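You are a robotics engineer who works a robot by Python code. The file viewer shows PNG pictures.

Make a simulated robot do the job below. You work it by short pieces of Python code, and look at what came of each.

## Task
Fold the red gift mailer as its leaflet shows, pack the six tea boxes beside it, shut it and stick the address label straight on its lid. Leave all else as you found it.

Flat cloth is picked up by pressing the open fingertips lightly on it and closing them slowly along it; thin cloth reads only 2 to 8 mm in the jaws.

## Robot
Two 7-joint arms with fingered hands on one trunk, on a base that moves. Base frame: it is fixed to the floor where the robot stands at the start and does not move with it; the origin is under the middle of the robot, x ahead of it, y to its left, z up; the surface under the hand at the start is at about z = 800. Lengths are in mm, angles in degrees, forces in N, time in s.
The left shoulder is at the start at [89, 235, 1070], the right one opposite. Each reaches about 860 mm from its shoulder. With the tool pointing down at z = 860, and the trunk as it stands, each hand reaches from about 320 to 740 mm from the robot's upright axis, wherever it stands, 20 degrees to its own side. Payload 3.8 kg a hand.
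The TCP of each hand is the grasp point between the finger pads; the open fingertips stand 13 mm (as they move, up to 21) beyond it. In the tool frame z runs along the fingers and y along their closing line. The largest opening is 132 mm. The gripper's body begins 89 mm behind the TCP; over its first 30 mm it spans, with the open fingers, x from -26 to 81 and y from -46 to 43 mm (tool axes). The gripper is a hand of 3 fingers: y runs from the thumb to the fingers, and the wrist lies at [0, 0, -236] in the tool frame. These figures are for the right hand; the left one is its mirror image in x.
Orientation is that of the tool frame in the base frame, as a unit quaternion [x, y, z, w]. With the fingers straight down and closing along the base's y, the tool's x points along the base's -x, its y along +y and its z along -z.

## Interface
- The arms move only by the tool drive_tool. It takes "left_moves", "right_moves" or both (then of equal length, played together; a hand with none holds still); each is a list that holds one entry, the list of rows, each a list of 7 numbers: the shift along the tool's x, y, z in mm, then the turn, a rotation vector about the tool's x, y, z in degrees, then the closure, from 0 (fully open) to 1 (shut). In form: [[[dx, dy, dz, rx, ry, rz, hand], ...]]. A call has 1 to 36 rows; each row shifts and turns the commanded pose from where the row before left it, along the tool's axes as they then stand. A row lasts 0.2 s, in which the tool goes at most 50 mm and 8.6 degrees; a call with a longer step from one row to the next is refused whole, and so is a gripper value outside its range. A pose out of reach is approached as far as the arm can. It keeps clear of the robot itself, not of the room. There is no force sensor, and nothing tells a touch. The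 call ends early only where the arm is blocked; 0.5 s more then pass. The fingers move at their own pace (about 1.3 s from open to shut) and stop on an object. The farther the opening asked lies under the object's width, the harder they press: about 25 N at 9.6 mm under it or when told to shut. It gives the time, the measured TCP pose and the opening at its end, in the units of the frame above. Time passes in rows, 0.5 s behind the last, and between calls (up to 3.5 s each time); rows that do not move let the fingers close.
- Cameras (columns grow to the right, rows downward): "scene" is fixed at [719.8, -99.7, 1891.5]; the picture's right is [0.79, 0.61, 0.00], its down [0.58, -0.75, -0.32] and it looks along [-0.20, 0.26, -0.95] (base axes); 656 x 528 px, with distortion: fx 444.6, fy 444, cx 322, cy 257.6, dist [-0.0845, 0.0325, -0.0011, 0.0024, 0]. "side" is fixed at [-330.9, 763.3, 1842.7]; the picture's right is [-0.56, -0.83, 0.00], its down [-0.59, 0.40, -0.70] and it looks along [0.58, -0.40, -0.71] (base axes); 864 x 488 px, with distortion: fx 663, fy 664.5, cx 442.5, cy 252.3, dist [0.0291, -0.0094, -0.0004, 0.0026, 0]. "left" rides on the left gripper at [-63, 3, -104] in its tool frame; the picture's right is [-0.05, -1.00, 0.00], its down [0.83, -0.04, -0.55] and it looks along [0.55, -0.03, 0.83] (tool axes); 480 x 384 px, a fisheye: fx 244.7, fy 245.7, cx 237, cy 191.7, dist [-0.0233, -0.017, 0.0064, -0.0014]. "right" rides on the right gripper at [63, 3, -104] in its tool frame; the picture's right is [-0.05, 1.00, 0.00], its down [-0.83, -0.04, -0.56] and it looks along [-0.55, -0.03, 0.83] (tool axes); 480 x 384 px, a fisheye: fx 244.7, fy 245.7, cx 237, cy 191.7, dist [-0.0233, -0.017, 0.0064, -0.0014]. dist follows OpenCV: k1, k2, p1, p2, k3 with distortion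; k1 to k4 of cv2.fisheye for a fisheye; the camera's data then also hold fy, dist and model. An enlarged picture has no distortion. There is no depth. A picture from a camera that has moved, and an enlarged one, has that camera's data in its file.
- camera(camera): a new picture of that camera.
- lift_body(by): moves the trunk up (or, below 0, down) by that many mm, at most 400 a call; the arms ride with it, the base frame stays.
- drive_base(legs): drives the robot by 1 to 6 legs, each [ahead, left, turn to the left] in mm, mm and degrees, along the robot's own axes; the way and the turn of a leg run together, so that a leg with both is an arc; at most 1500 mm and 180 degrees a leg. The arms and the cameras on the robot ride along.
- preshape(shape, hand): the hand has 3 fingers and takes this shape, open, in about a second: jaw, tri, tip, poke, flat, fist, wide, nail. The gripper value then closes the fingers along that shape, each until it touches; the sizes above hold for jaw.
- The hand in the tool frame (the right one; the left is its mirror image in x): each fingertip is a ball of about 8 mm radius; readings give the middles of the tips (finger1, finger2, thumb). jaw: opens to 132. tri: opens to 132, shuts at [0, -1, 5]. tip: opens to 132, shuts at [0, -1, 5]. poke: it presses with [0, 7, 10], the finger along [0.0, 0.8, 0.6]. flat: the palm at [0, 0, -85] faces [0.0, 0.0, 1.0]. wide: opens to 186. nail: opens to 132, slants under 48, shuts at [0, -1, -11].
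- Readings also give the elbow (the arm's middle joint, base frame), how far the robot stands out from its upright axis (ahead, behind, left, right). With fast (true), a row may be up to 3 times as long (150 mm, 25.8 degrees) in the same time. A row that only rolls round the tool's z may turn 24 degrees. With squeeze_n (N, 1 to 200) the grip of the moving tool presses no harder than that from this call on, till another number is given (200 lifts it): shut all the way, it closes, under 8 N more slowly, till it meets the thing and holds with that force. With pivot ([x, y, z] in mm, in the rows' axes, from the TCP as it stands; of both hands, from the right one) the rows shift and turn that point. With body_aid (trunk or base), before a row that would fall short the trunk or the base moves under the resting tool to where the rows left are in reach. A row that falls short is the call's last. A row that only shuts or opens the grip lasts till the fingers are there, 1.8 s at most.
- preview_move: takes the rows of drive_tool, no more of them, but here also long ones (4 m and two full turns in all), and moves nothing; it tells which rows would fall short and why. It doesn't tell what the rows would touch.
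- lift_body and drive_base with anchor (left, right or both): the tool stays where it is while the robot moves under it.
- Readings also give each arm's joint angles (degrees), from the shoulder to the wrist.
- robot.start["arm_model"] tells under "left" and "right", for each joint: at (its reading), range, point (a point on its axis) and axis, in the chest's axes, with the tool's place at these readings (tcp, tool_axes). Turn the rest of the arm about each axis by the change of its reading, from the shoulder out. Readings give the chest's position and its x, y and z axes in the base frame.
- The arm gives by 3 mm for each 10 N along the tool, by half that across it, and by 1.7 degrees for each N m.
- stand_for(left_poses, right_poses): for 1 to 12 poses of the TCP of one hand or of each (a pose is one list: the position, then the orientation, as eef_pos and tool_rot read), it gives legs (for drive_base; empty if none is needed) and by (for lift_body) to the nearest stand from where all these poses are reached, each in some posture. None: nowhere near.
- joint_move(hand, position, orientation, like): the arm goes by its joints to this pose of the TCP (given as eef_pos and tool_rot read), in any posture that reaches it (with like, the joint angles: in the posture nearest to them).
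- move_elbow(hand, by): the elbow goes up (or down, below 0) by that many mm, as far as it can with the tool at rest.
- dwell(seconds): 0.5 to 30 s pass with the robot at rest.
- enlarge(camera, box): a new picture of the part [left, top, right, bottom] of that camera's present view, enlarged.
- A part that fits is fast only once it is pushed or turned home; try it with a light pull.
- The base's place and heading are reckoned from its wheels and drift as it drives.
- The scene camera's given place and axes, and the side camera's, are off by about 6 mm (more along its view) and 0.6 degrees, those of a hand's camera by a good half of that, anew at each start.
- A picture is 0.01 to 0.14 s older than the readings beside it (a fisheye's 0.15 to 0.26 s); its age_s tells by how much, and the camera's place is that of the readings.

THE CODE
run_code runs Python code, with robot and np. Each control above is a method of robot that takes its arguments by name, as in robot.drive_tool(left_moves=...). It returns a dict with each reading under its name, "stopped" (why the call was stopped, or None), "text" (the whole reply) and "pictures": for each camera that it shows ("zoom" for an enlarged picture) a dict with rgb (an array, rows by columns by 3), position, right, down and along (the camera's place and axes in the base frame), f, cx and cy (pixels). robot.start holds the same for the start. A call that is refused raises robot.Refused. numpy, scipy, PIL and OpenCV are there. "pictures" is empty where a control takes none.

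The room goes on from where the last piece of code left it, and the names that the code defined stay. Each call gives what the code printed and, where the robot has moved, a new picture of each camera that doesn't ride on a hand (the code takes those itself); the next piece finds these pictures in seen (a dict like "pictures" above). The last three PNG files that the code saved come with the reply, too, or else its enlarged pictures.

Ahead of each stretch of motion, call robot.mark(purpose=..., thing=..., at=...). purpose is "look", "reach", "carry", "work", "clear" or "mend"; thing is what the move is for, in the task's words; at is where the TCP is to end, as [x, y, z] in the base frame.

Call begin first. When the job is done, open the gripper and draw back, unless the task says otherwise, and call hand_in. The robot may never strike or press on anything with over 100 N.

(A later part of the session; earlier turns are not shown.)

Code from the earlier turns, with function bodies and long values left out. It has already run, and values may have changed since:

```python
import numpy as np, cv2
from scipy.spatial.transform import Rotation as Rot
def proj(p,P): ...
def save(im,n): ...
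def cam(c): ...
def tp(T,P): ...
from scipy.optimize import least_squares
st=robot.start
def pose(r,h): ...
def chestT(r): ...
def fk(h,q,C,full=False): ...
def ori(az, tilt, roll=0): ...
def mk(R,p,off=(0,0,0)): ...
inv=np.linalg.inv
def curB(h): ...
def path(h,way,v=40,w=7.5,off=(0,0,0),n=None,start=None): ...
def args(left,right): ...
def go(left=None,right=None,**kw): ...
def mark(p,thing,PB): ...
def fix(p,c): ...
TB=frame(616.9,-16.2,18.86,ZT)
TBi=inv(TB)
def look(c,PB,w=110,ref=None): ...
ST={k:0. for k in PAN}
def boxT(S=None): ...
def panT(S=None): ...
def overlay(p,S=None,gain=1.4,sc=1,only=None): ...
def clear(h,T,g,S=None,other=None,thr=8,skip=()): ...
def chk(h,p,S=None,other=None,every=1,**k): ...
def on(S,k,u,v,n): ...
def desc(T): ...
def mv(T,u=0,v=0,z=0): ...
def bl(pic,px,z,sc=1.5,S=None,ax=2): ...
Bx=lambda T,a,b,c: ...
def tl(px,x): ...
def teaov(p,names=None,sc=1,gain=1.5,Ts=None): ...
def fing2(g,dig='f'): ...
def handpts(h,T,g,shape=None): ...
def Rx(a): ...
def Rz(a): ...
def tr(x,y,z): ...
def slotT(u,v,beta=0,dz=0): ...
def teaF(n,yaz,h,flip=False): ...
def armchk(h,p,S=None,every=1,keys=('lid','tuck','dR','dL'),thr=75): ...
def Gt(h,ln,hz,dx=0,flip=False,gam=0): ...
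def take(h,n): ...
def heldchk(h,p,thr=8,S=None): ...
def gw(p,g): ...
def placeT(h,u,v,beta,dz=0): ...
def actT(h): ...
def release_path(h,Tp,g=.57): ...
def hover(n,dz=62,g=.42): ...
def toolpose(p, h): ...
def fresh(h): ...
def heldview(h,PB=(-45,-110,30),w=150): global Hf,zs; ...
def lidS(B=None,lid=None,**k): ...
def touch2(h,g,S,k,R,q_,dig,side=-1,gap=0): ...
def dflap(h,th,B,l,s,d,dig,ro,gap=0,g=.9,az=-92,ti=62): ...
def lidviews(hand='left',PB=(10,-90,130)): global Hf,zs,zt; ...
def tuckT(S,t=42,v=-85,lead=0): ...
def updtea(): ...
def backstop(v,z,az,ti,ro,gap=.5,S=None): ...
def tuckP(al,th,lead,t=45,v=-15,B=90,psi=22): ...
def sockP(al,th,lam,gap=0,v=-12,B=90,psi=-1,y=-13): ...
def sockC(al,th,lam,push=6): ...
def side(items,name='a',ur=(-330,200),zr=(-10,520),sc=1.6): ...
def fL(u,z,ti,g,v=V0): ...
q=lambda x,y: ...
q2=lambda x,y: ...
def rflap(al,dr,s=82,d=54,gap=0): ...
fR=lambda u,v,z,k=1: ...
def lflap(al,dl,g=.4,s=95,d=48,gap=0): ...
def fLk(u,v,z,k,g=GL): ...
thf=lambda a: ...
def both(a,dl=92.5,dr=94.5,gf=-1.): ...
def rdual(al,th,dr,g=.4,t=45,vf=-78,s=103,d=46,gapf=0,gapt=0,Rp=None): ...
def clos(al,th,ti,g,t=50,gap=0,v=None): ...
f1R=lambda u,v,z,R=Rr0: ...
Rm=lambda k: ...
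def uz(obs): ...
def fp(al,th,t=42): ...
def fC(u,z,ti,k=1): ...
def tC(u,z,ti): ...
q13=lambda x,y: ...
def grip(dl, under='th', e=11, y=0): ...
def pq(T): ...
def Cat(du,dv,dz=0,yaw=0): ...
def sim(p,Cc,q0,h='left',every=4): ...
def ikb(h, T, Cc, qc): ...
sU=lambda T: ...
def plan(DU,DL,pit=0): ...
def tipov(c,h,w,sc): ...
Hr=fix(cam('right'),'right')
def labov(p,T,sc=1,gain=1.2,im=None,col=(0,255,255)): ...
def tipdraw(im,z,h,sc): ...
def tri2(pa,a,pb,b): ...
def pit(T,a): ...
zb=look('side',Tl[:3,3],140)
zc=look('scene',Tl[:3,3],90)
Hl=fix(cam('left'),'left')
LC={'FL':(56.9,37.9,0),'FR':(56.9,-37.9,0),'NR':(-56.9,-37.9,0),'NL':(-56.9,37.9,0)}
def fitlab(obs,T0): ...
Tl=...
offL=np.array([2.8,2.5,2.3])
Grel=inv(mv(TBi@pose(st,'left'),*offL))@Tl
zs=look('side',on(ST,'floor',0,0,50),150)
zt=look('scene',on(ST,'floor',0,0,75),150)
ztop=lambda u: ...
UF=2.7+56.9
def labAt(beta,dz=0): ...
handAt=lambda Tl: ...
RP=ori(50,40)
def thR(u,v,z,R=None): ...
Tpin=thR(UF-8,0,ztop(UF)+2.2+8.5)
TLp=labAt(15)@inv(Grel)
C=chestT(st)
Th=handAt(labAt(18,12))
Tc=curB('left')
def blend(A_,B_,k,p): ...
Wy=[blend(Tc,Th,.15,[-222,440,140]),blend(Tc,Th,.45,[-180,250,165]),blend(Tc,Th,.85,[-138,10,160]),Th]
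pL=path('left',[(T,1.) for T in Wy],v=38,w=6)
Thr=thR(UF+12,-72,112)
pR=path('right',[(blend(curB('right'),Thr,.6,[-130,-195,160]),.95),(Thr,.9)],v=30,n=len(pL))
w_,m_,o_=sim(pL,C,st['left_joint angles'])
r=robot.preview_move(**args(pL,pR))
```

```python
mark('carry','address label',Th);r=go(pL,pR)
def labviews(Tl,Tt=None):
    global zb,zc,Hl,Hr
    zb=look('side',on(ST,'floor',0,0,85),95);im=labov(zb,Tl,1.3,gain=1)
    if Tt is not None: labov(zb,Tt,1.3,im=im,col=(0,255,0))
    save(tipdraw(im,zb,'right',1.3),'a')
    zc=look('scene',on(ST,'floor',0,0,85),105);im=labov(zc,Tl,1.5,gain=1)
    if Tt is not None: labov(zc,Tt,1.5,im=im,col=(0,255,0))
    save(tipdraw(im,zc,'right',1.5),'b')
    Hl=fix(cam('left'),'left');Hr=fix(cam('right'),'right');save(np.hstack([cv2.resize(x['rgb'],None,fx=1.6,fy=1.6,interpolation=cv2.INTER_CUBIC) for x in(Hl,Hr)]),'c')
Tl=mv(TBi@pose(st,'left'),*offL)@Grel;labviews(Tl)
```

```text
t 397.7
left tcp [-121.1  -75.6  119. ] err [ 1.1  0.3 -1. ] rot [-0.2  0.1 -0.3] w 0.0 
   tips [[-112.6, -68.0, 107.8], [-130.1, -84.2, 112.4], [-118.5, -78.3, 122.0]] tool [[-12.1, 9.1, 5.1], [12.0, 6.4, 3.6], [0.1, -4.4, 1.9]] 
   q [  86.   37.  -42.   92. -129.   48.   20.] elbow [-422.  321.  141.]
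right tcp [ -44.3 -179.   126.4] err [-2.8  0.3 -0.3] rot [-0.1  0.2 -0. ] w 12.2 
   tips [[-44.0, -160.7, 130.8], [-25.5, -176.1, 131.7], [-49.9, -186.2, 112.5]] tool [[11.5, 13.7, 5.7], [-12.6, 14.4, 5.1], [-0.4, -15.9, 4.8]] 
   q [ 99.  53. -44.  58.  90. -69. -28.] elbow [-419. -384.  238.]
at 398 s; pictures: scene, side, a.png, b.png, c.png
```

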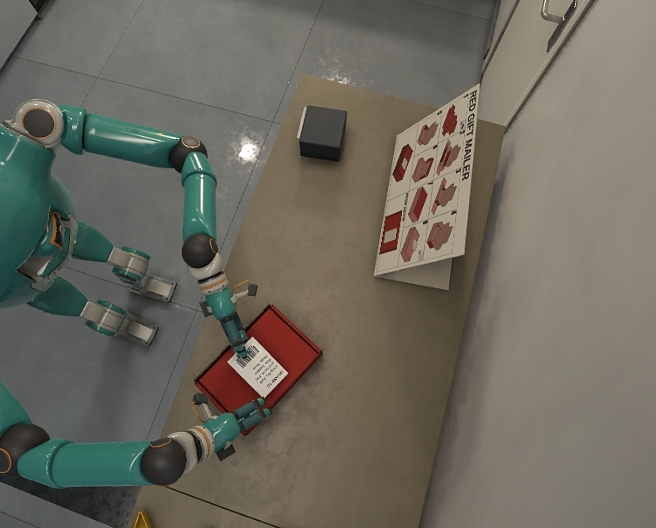

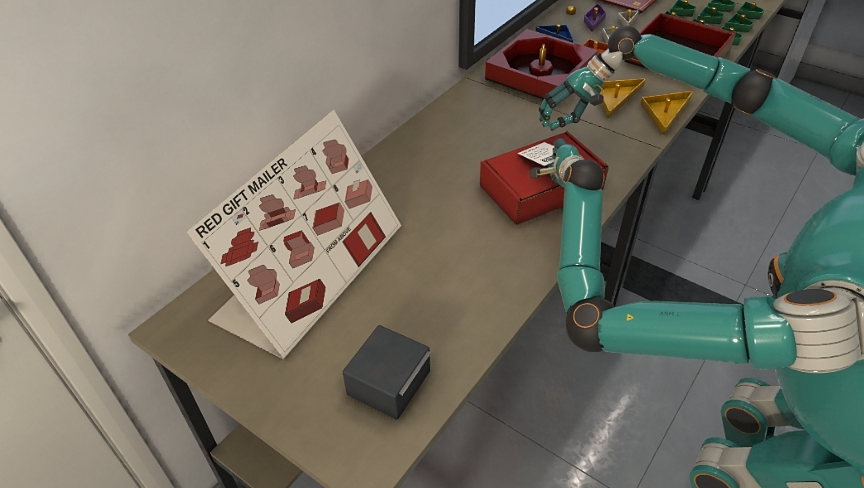

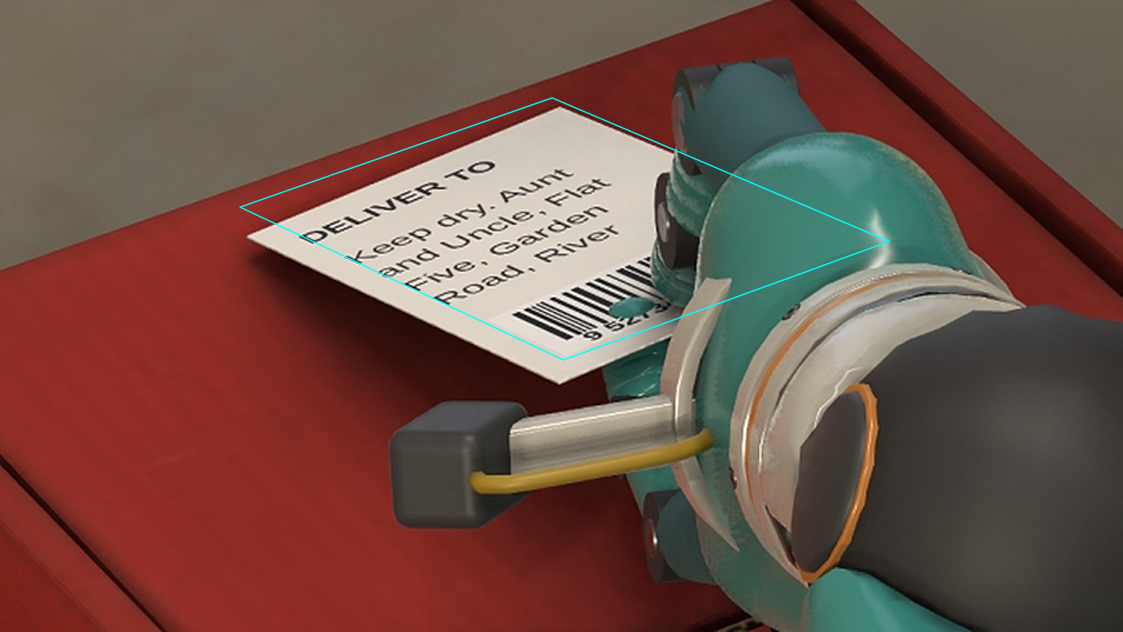

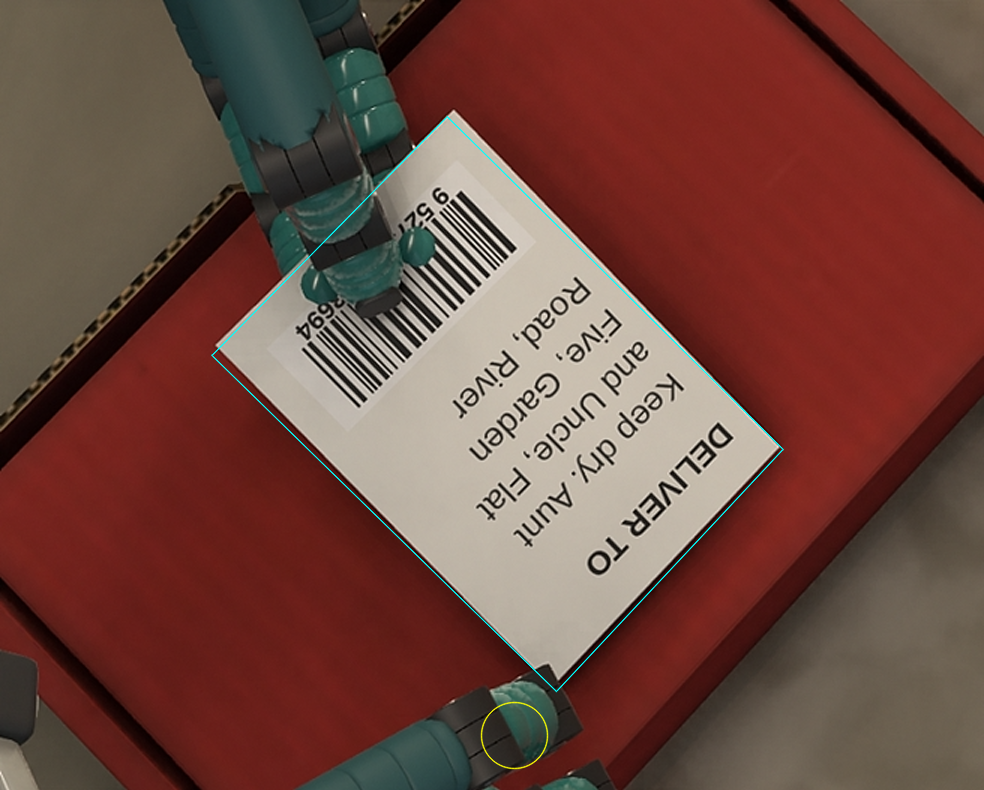

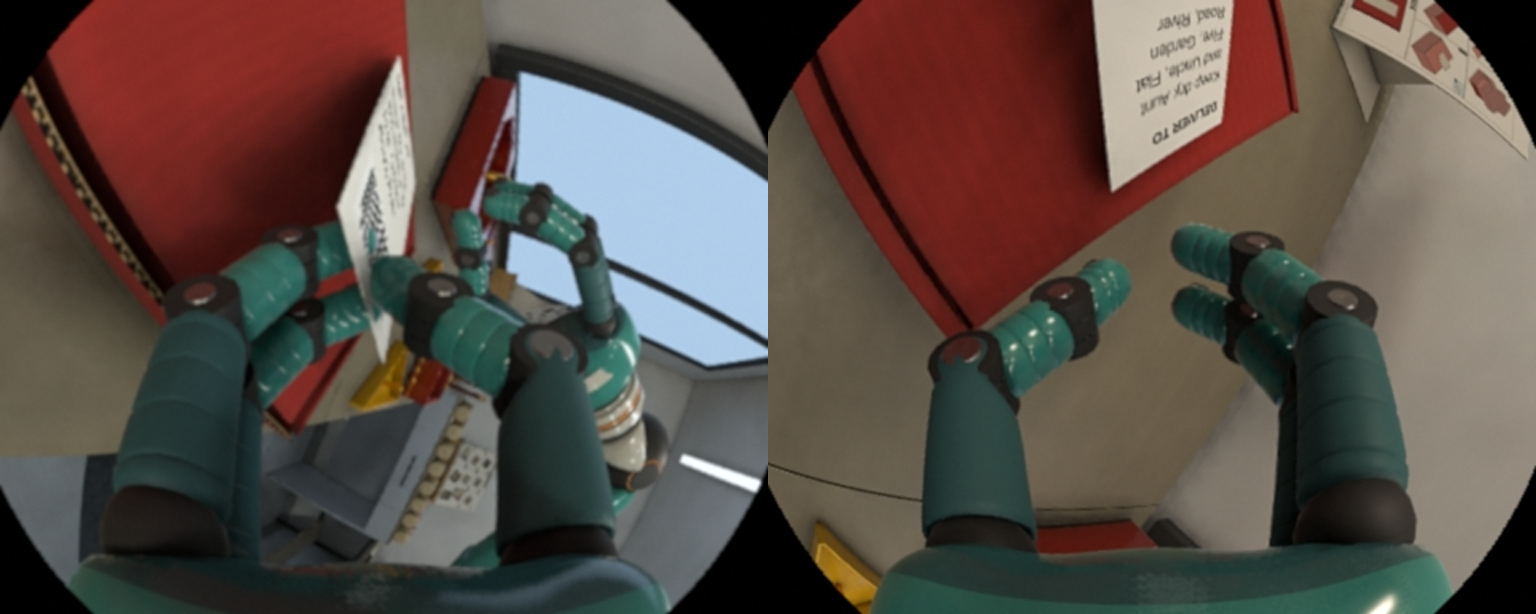

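```python
Tl=fitlab([(zb,'FL',q13(247,237)),(zb,'FR',q13(560,107)),(zb,'NL',q13(560,383)),(zc,'NL',q(454,110)),(zc,'FL',q(779,447)),(zc,'NR',q(216,346))],Tl)
def repl(Tl):
    L=inv(boxT())@Tl;print('corners',{k:tp(L,c).round(1).tolist() for k,c in LC.items()});print('yaw,pitch,roll',Rot.from_matrix(L[:3,:3]).as_euler('ZYX',degrees=True).round(1))
repl(Tl)
print(tp(inv(Tl),tp(TBi@pose(st,'left'),st['left_fingertips'])+offL*[1,1,0])+[56.9,0,0])
Lid=[bl(zc,p,ztop(0),sc=1.5) for p in((770,0),(984,186))];print(Lid)
```

```text
d [-1.   1.1 -2.9 -3.7  1.3 -1.2] res [-0.3  0.  -0.4  0.  -0.8  0.  -0.5  0.2 -0.5  0.2 -0.5 -0. ]
corners {'FL': [58.8, 37.1, 79.0], 'FR': [58.5, -38.5, 84.5], 'NR': [-48.9, -35.2, 122.0], 'NL': [-48.5, 40.4, 116.5]}
yaw,pitch,roll [-1.8 19.3 -4.4]
[[ 16.9  11.   -6.5]
 [  7.3 -11.3  -6.7]
 [ 11.4  -1.8   5.7]]
[array([-19. , 113.5,  73.6]), array([ 51.9, 116.6,  73.6])]
at 398 s; pictures: none, as the robot has not moved
```

```python
Tt=labAt(19,.3);Dl=Tt@inv(Tl);Tc=curB('left');T1=Dl@Tc;print(desc(T1),T1[:3,3]-Tc[:3,3])
Grel=inv(mv(TBi@pose(st,'left'),*offL))@Tl
print(clear('left',Tt@inv(Grel),.9,ST,thr=12,skip=('other',)))
pL=path('left',[(mv(T1,0,0,4),1.),(T1,1.)],n=6)
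offR=np.array([-2,3.7,0])
thRc=lambda u,v,z:mv(thR(u,v,z),*(-offR))
pR=path('right',[(thRc(UF-2,-30,108),.9),(thRc(UF-8,0,96),.9)],n=6)
mark('carry','address label',T1);r=go(pL,pR)
Tl=mv(TBi@pose(st,'left'),*offL)@Grel;labviews(Tt)
```

```text
tcp [-123.  -79.  113.] tilt 61 toward -46 yaz 133 [-0.4 -2.6 -7.4]
{'lid:f1m': 9.8, 'lid:f2m': 9.8}
t 399.3
left tcp [-122.6  -77.9  111.9] err [ 0.   0.7 -0.7] rot [-0.1  0.  -0.3] w 0.0 
   tips [[-112.1, -69.7, 100.0], [-131.2, -86.1, 104.4], [-120.0, -80.7, 114.8]] tool [[-13.1, 9.9, 6.9], [12.0, 6.4, 3.6], [0.1, -4.4, 1.9]] 
   q [  87.   36.  -44.   92. -133.   50.   21.] elbow [-418.  316.  143.]
right tcp [ -29.  -109.   109.3] err [-0.9  0.1 -1.4] rot [-0.1  0.2 -0. ] w 12.3 
   tips [[-28.7, -90.7, 113.7], [-10.1, -106.1, 114.6], [-34.6, -116.2, 95.4]] tool [[11.5, 13.7, 5.7], [-12.6, 14.4, 5.1], [-0.4, -15.9, 4.8]] 
   q [102.  44. -46.  53.  86. -66. -24.] elbow [-400. -336.  235.]
at 399 s; pictures: scene, side, a.png, b.png, c.png
```

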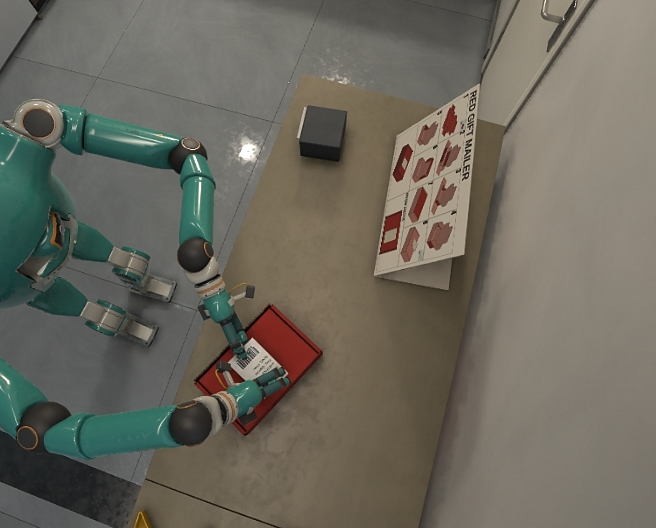

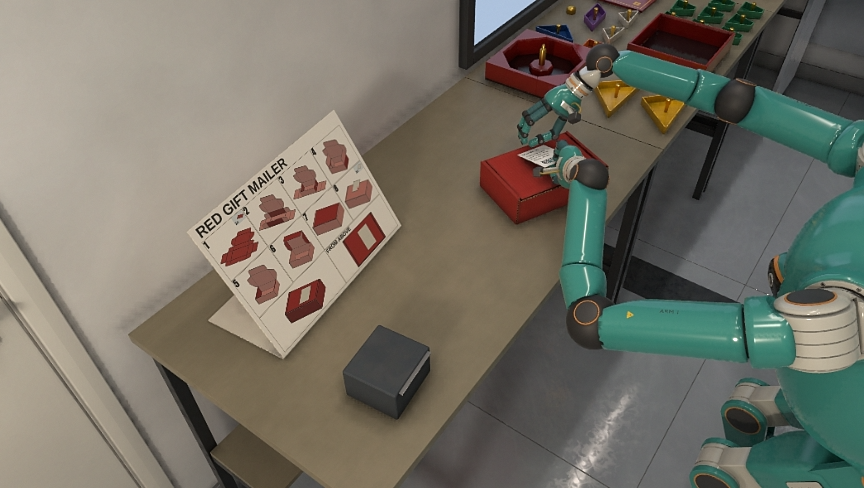

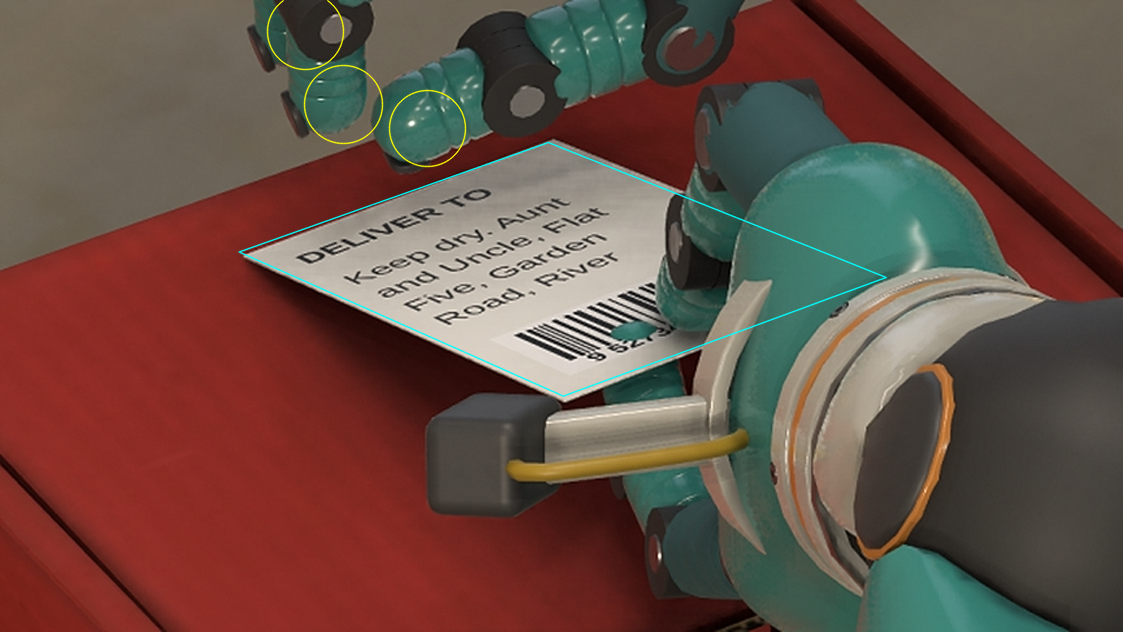

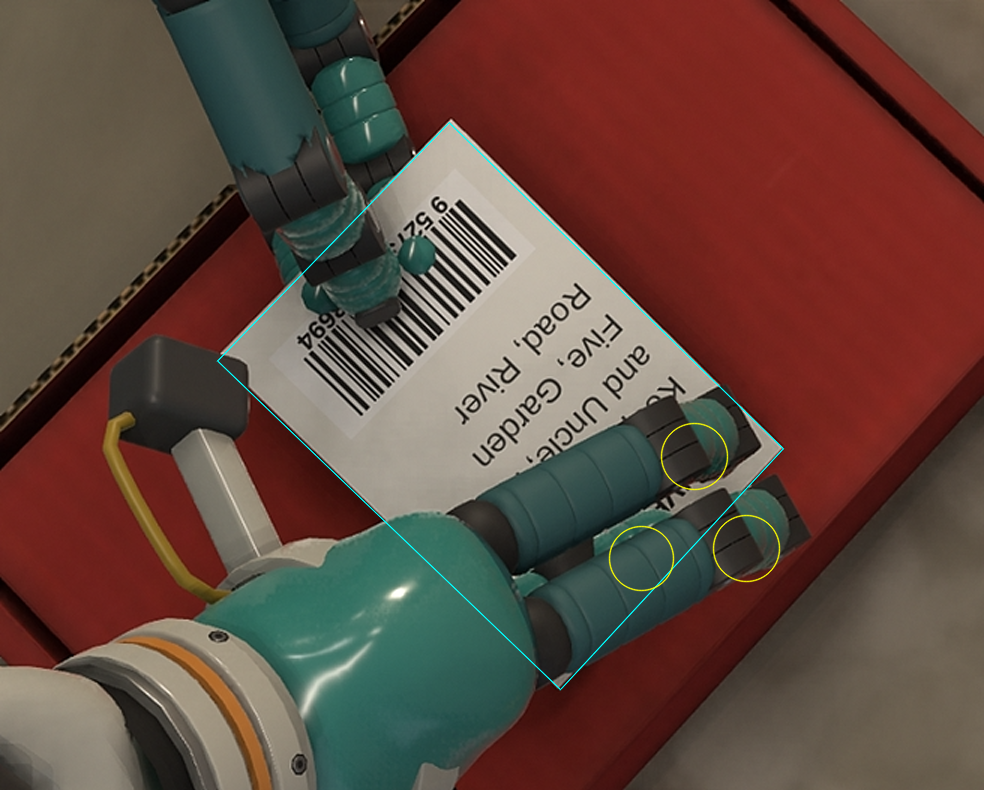

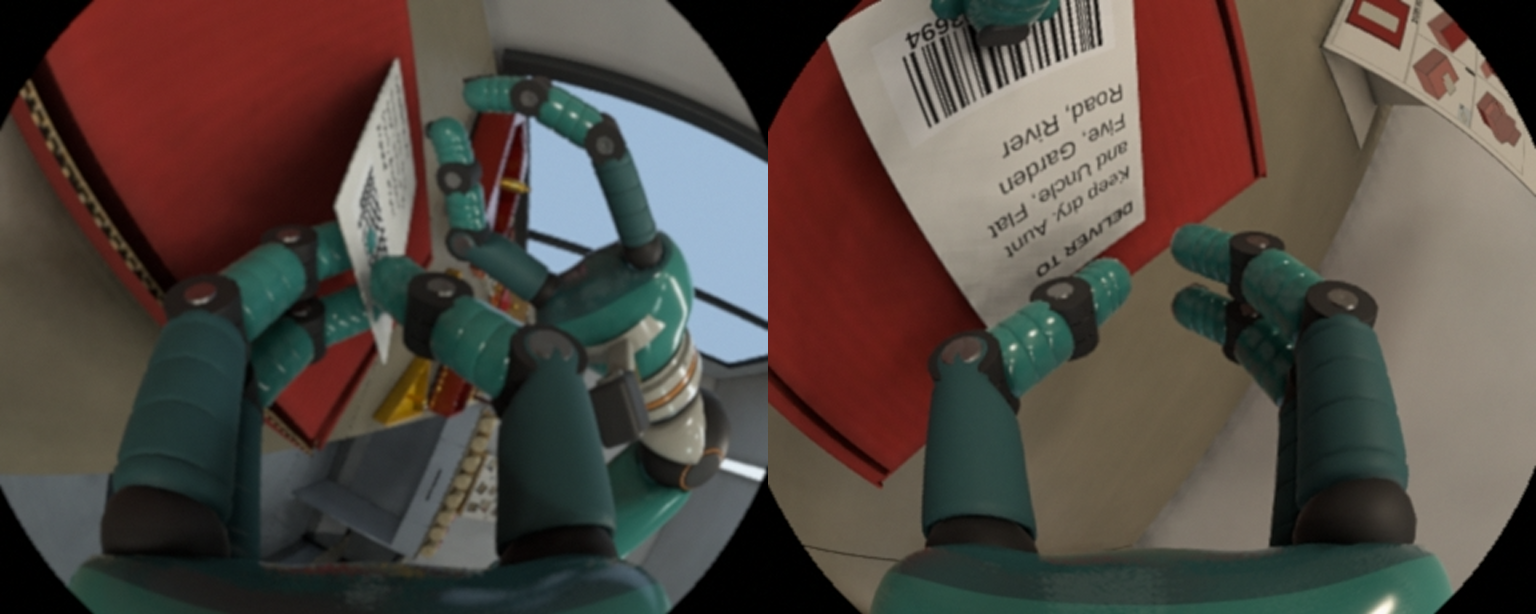

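```python
Trc=curB('right');Tpin=Bx(Trc,-4,0,-12)
mark('work','address label',Tpin);r=go(None,path('right',[Bx(Trc,-4,0,-6),Tpin],n=4))
Tc=curB('left')
pL=[(Tc,.9)]+path('left',[(Bx(Tc,-14,0,1),.9),(Bx(Tc,-34,2,4),.9)],v=8,start=(Tc,.9))
chk('left',[(mv(T,*(offL*[1,1,0])),g) for T,g in pL],ST,thr=7,skip=('other',))
mark('clear','address label',pL[-1][0]);r=go(pL)
Tflat=boxT()@mk(Rot.from_euler('y',-1,degrees=True).as_matrix(),[UF,0,ztop(UF)+.2],[56.9,0,0]);labviews(Tflat)
```

```text
t 400.6
left tcp [-122.7  -77.9  111.9] err [-0.1  0.6 -0.7] rot [-0.   0.1 -0.4] w 0.0 
   tips [[-112.3, -69.7, 100.0], [-131.3, -86.2, 104.5], [-120.2, -80.8, 114.8]] tool [[-13.1, 9.9, 6.9], [12.0, 6.4, 3.6], [0.1, -4.4, 1.9]] 
   q [  87.   36.  -44.   92. -133.   50.   21.] elbow [-418.  316.  143.]
right tcp [ -33.3 -109.1   98.8] err [-1.6 -1.6  0.1] rot [-0.1  0.2 -0. ] w 11.8 
   tips [[-33.0, -90.8, 103.2], [-14.5, -106.2, 104.1], [-39.2, -114.9, 86.9]] tool [[11.5, 13.7, 5.7], [-12.6, 14.4, 5.1], [0.7, -13.9, 3.9]] 
   q [100.  44. -46.  56.  85. -65. -23.] elbow [-402. -341.  226.]
t 403.2
left tcp [-151.2  -61.2  117.1] err [1.5 1.5 0.5] rot [-0.2  0.1 -0.2] w 13.7 
   tips [[-144.2, -50.4, 100.9], [-161.1, -67.9, 100.8], [-143.2, -69.4, 127.5]] tool [[-12.4, 15.7, 5.3], [11.9, 15.2, 6.1], [-0.2, -14.6, 5.0]] 
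   q [  84.   40.  -42.  101. -135.   54.   24.] elbow [-429.  335.  136.]
right tcp [ -33.7 -107.2   97.9] err [-1.9  0.3 -0.8] rot [-0.1  0.1 -0.1] w 11.8 
   tips [[-33.3, -88.9, 102.3], [-14.8, -104.3, 103.2], [-40.5, -115.5, 82.8]] tool [[11.5, 13.7, 5.7], [-12.6, 14.4, 5.1], [-0.1, -18.0, 4.7]] 
   q [100.  44. -46.  56.  85. -65. -23.] elbow [-403. -338.  226.]
at 403 s; pictures: scene, side, a.png, b.png, c.png
```

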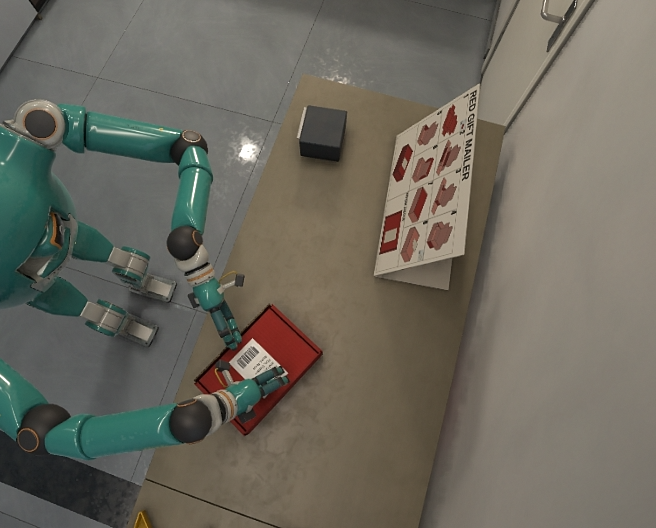

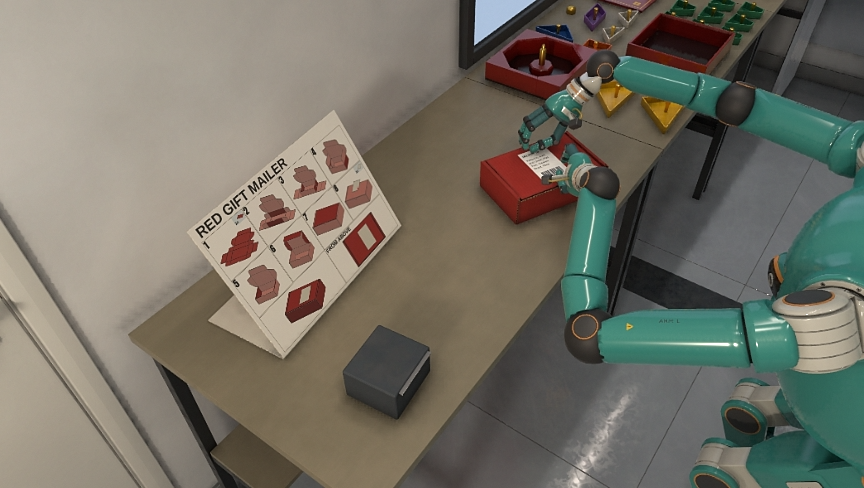

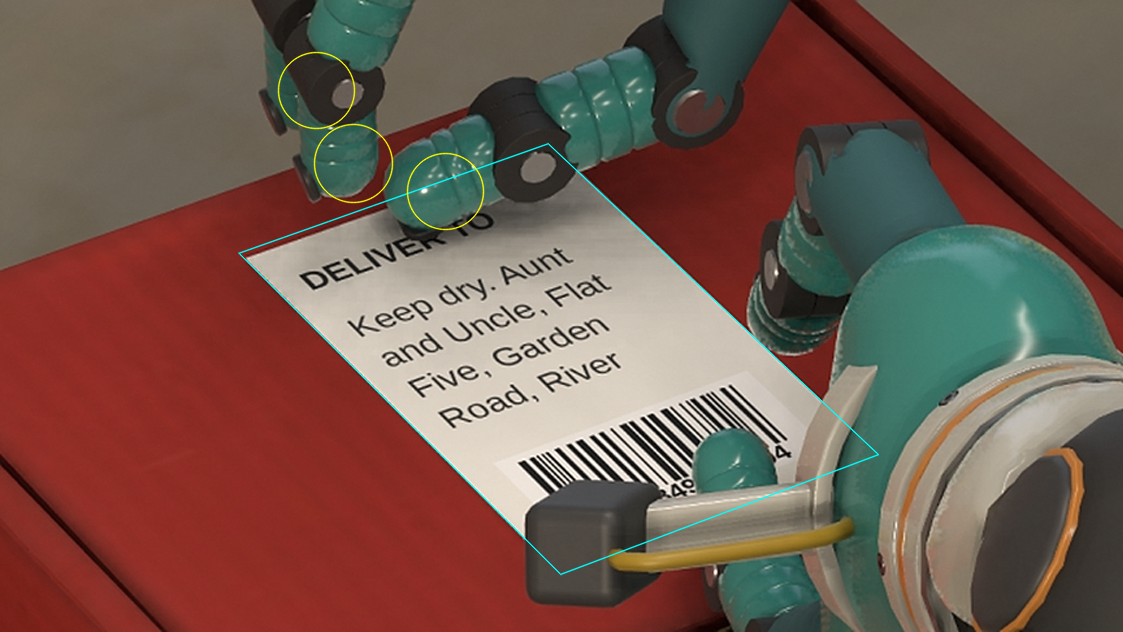

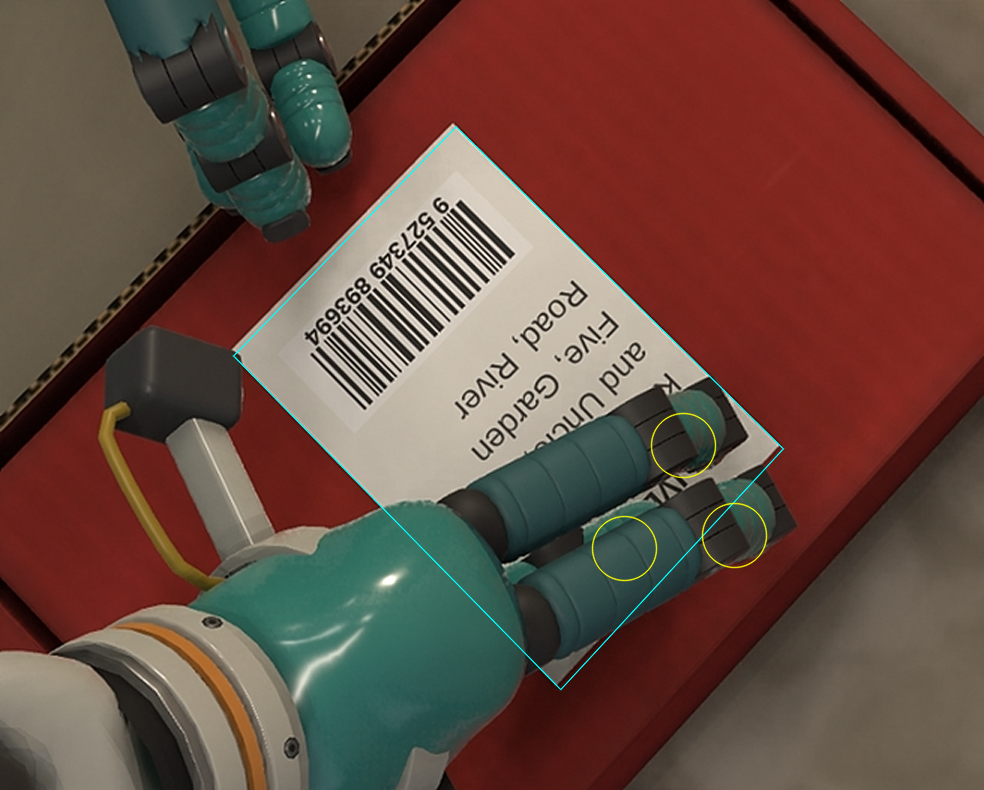

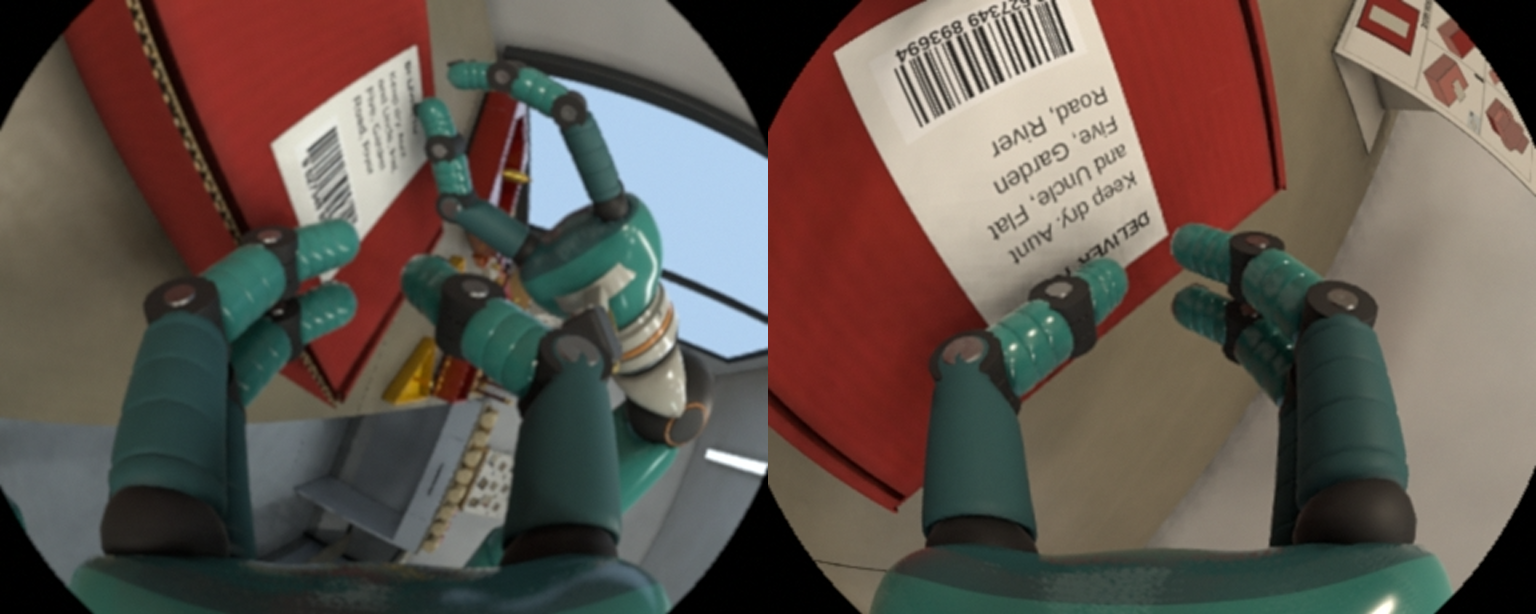

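```python
RQ=ori(20,24);offR=np.array([0,3.5,-.5])
zlid=lambda u:75.2+(u-80)*np.tan(np.radians(2.3))
def prs(u,v,ov): return mv(mk(RQ,tp(boxT(),[u,v,zlid(u)+8-ov]),[0,1.5,3.3]),*(-offR))
Trc=curB('right')
pR=path('right',[(Bx(Trc,-10,0,12),.95),(prs(8,0,-18),1.),(prs(3,0,-5),1.)],v=14,w=5)
pR+=path('right',[(prs(3,0,4.5),1.)],n=3,start=pR[-1]);pR+=[pR[-1]]*2
pR+=path('right',[(prs(15,0,3.2),1.)],n=3,start=pR[-1])
Tc=curB('left');pL=path('left',[(Bx(Tc,-25,15,12),.8),(mv(Tc,-60,130,70),.4)],v=26)
chk('right',pR,ST,thr=2,other=pL,skip=('lid',));chk('left',pL,ST,thr=10,other=pR)
r=robot.preview_move(**args(pL,pR));print(r['text'][:60],len(pL),len(pR))
mark('work','address label',pR[-1][0]);r=go(pL,pR)
labviews(Tflat)
```

```text
every row is in reach
left fingertips at the last pose, as n 8 19
t 408.1
left tcp [-211.6   69.7  185.7] err [ 1.1  2.4 -0.9] rot [-0.2  0.1 -0.2] w 78.4 
   tips [[-215.6, 91.8, 141.3], [-232.9, 74.4, 142.4], [-193.6, 50.0, 224.5]] tool [[-12.1, 48.0, 5.1], [12.4, 46.6, 5.1], [0.2, -46.9, 4.6]] 
   q [  75.   63.  -29.  120. -116.   56.   22.] elbow [-489.  459.  188.]
right tcp [ -75.6 -101.3   84.1] err [-3.5  0.7  2.8] rot [ 0.  -0.2  0.3] w 0.0 
   tips [[-78.2, -89.4, 81.3], [-68.2, -110.8, 82.7], [-76.7, -101.2, 82.9]] tool [[12.1, 0.4, 3.3], [-11.5, 2.7, 2.8], [0.5, -1.4, 0.7]] 
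   q [105.  42. -56.  66.  70. -78.  24.] elbow [-394. -320.  253.]
at 408 s; pictures: scene, side, a.png, b.png, c.png
```

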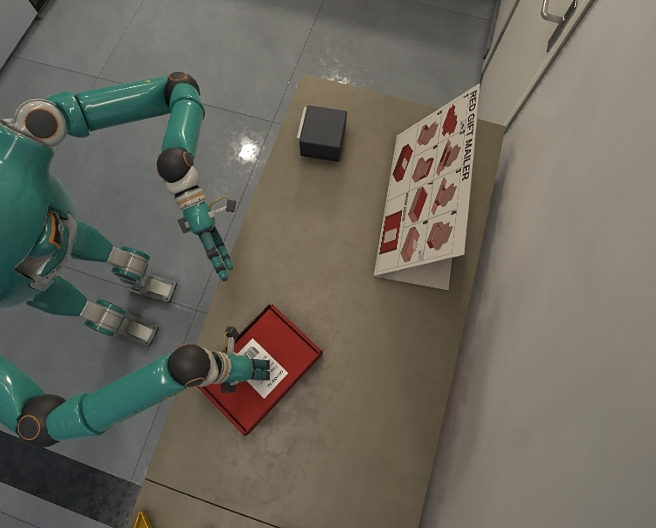

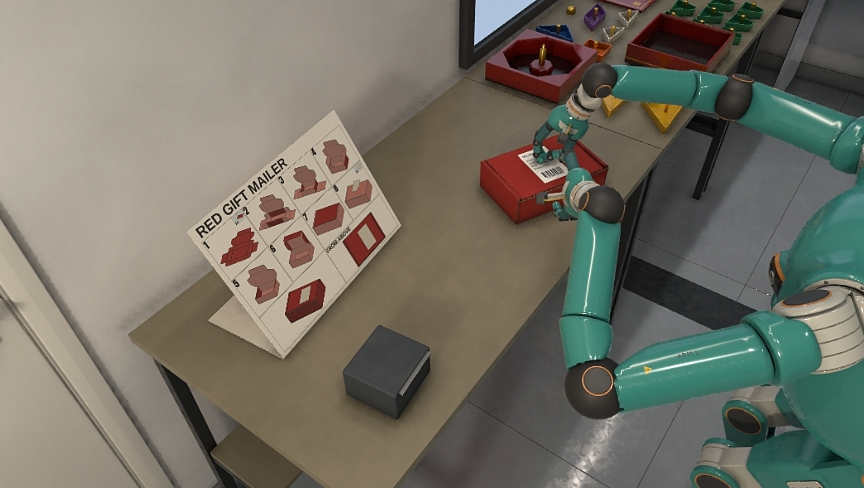

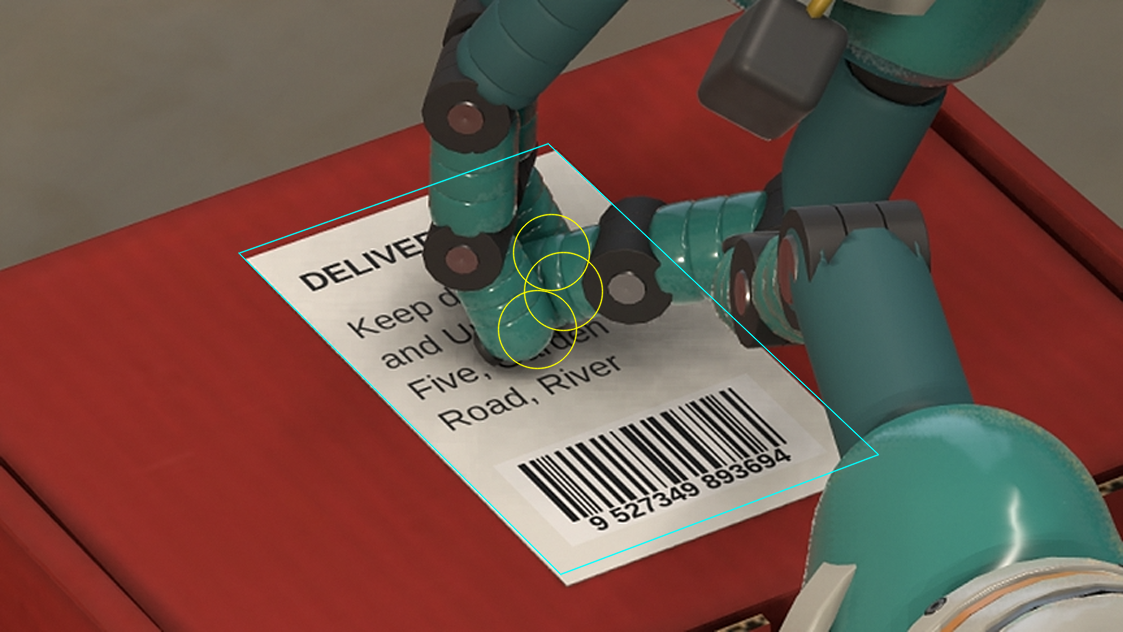

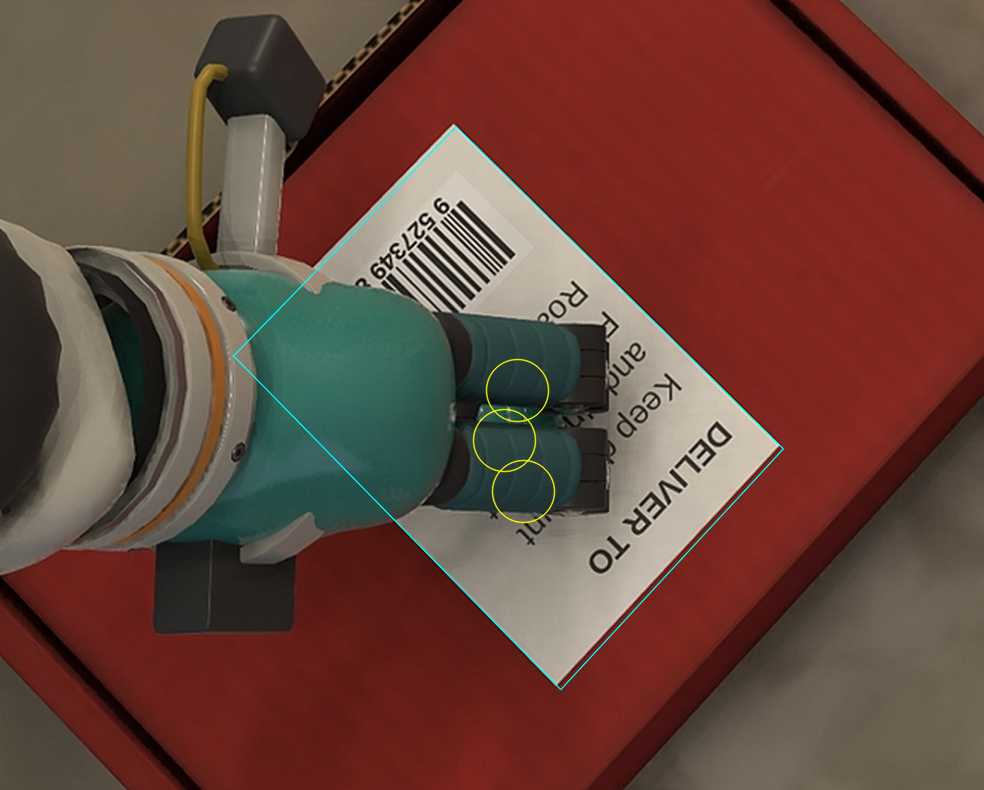

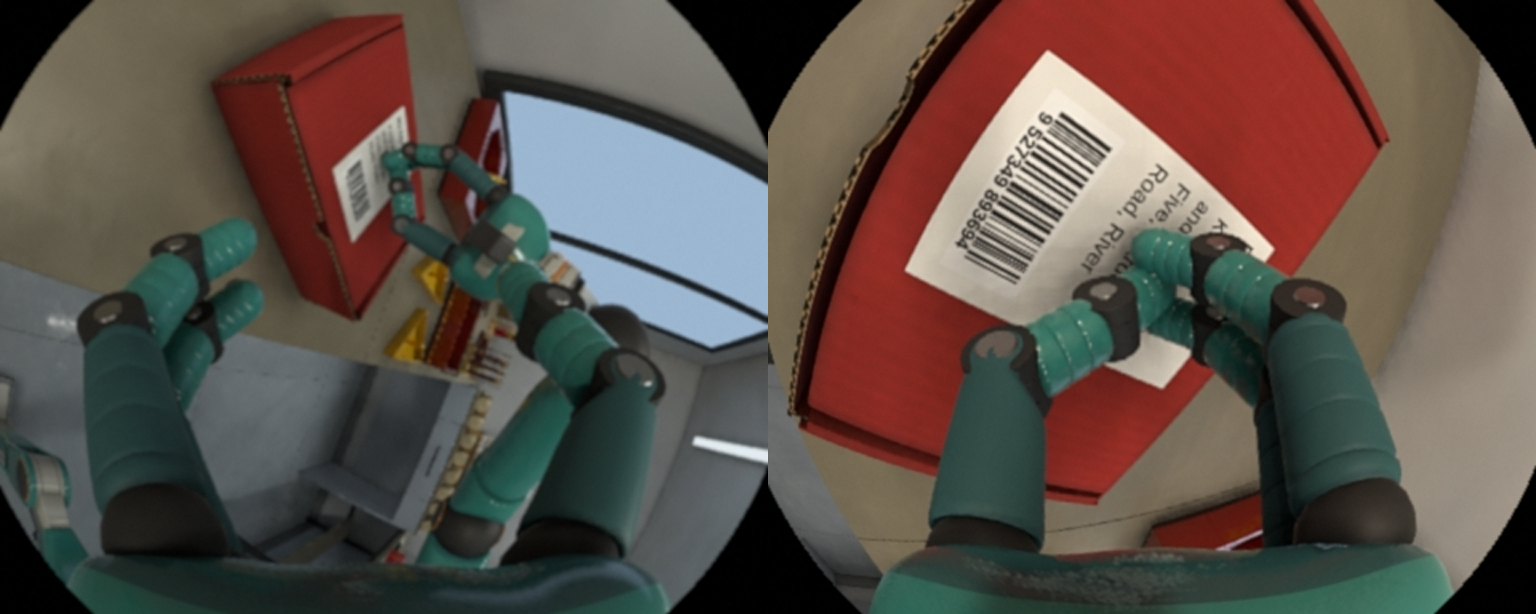

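```python
loop=[(32,4),(44,12),(36,20),(0,21),(-32,20),(-38,4),(-33,-17),(0,-19),(42,-19)]
pR=path('right',[(prs(u,v,3.0),1.) for u,v in loop],v=16)
Te=pR[-1][0];Rend=ori(25,35)
p2=path('right',[(mv(Te,-3,-2,22),1.),(mk(Rend,[-150,-230,190]),.4)],v=28,start=pR[-1])
r=robot.preview_move(**args(None,pR+p2));print(r['text'][:40],len(pR),len(p2));chk('right',p2,ST,thr=10,skip=('lid',))
mark('work','address label',Te);r=go(None,pR)
mark('clear','labelled mailer',p2[-1][0]);r=go(None,p2)
zb=look('side',on(ST,'floor',0,0,50),160);save(cv2.resize(np.clip(zb['rgb']*1.25,0,255).astype(np.uint8),None,fx=1.3,fy=1.3,interpolation=cv2.INTER_CUBIC),'a')
zc=look('scene',on(ST,'floor',0,0,75),175);save(cv2.resize(np.clip(zc['rgb']*1.25,0,255).astype(np.uint8),None,fx=1.5,fy=1.5,interpolation=cv2.INTER_CUBIC),'b')
Hl=fix(cam('left'),'left');Hr=fix(cam('right'),'right');save(np.hstack([cv2.resize(x['rgb'],None,fx=1.6,fy=1.6,interpolation=cv2.INTER_CUBIC) for x in(Hl,Hr)]),'c')
```

```text
every row is in reach
right fingertips a 16 9
t 411.6
left tcp [-211.3   69.5  185.4] err [ 1.5  2.2 -1.2] rot [-0.2  0.1 -0.2] w 78.4 
   tips [[-215.5, 91.7, 141.2], [-232.5, 74.3, 142.1], [-193.2, 49.8, 224.2]] tool [[-11.9, 47.9, 4.8], [12.4, 46.6, 5.1], [0.2, -46.9, 4.6]] 
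   q [  76.   64.  -29.  120. -116.   56.   22.] elbow [-488.  455.  183.]
right tcp [ -58.6 -129.4   83.3] err [-3.3  1.   0.7] rot [0.1 0.1 0.2] w 0.0 
   tips [[-59.5, -116.8, 81.1], [-51.2, -139.0, 81.8], [-58.5, -129.4, 82.2]] tool [[12.1, 2.3, 3.5], [-11.5, 2.7, 2.8], [0.0, -0.4, 1.0]] 
   q [106.  43. -56.  61.  71. -78.  19.] elbow [-398. -322.  249.]
t 414.0
left tcp [-210.6   68.3  185.2] err [ 2.1  1.  -1.4] rot [-0.1  0.1 -0.3] w 78.4 
   tips [[-214.9, 90.5, 141.1], [-231.9, 73.1, 141.9], [-192.6, 48.5, 224.0]] tool [[-11.9, 47.9, 4.8], [12.4, 46.6, 5.1], [0.2, -46.9, 4.6]] 
   q [  76.   64.  -29.  120. -116.   55.   23.] elbow [-488.  459.  188.]
right tcp [-151.1 -230.6  189.4] err [-1.1 -0.6 -0.6] rot [-0.1  0.   0.1] w 78.5 
   tips [[-117.6, -201.8, 211.5], [-108.3, -223.7, 211.6], [-183.6, -245.7, 158.7]] tool [[11.9, 47.5, 6.2], [-11.9, 46.9, 5.7], [0.2, -47.0, 4.6]] 
   q [ 97.  74. -45.  98.  82. -76.  22.] elbow [-487. -472.  287.]
at 414 s; pictures: scene, side, a.png, b.png, c.png
```

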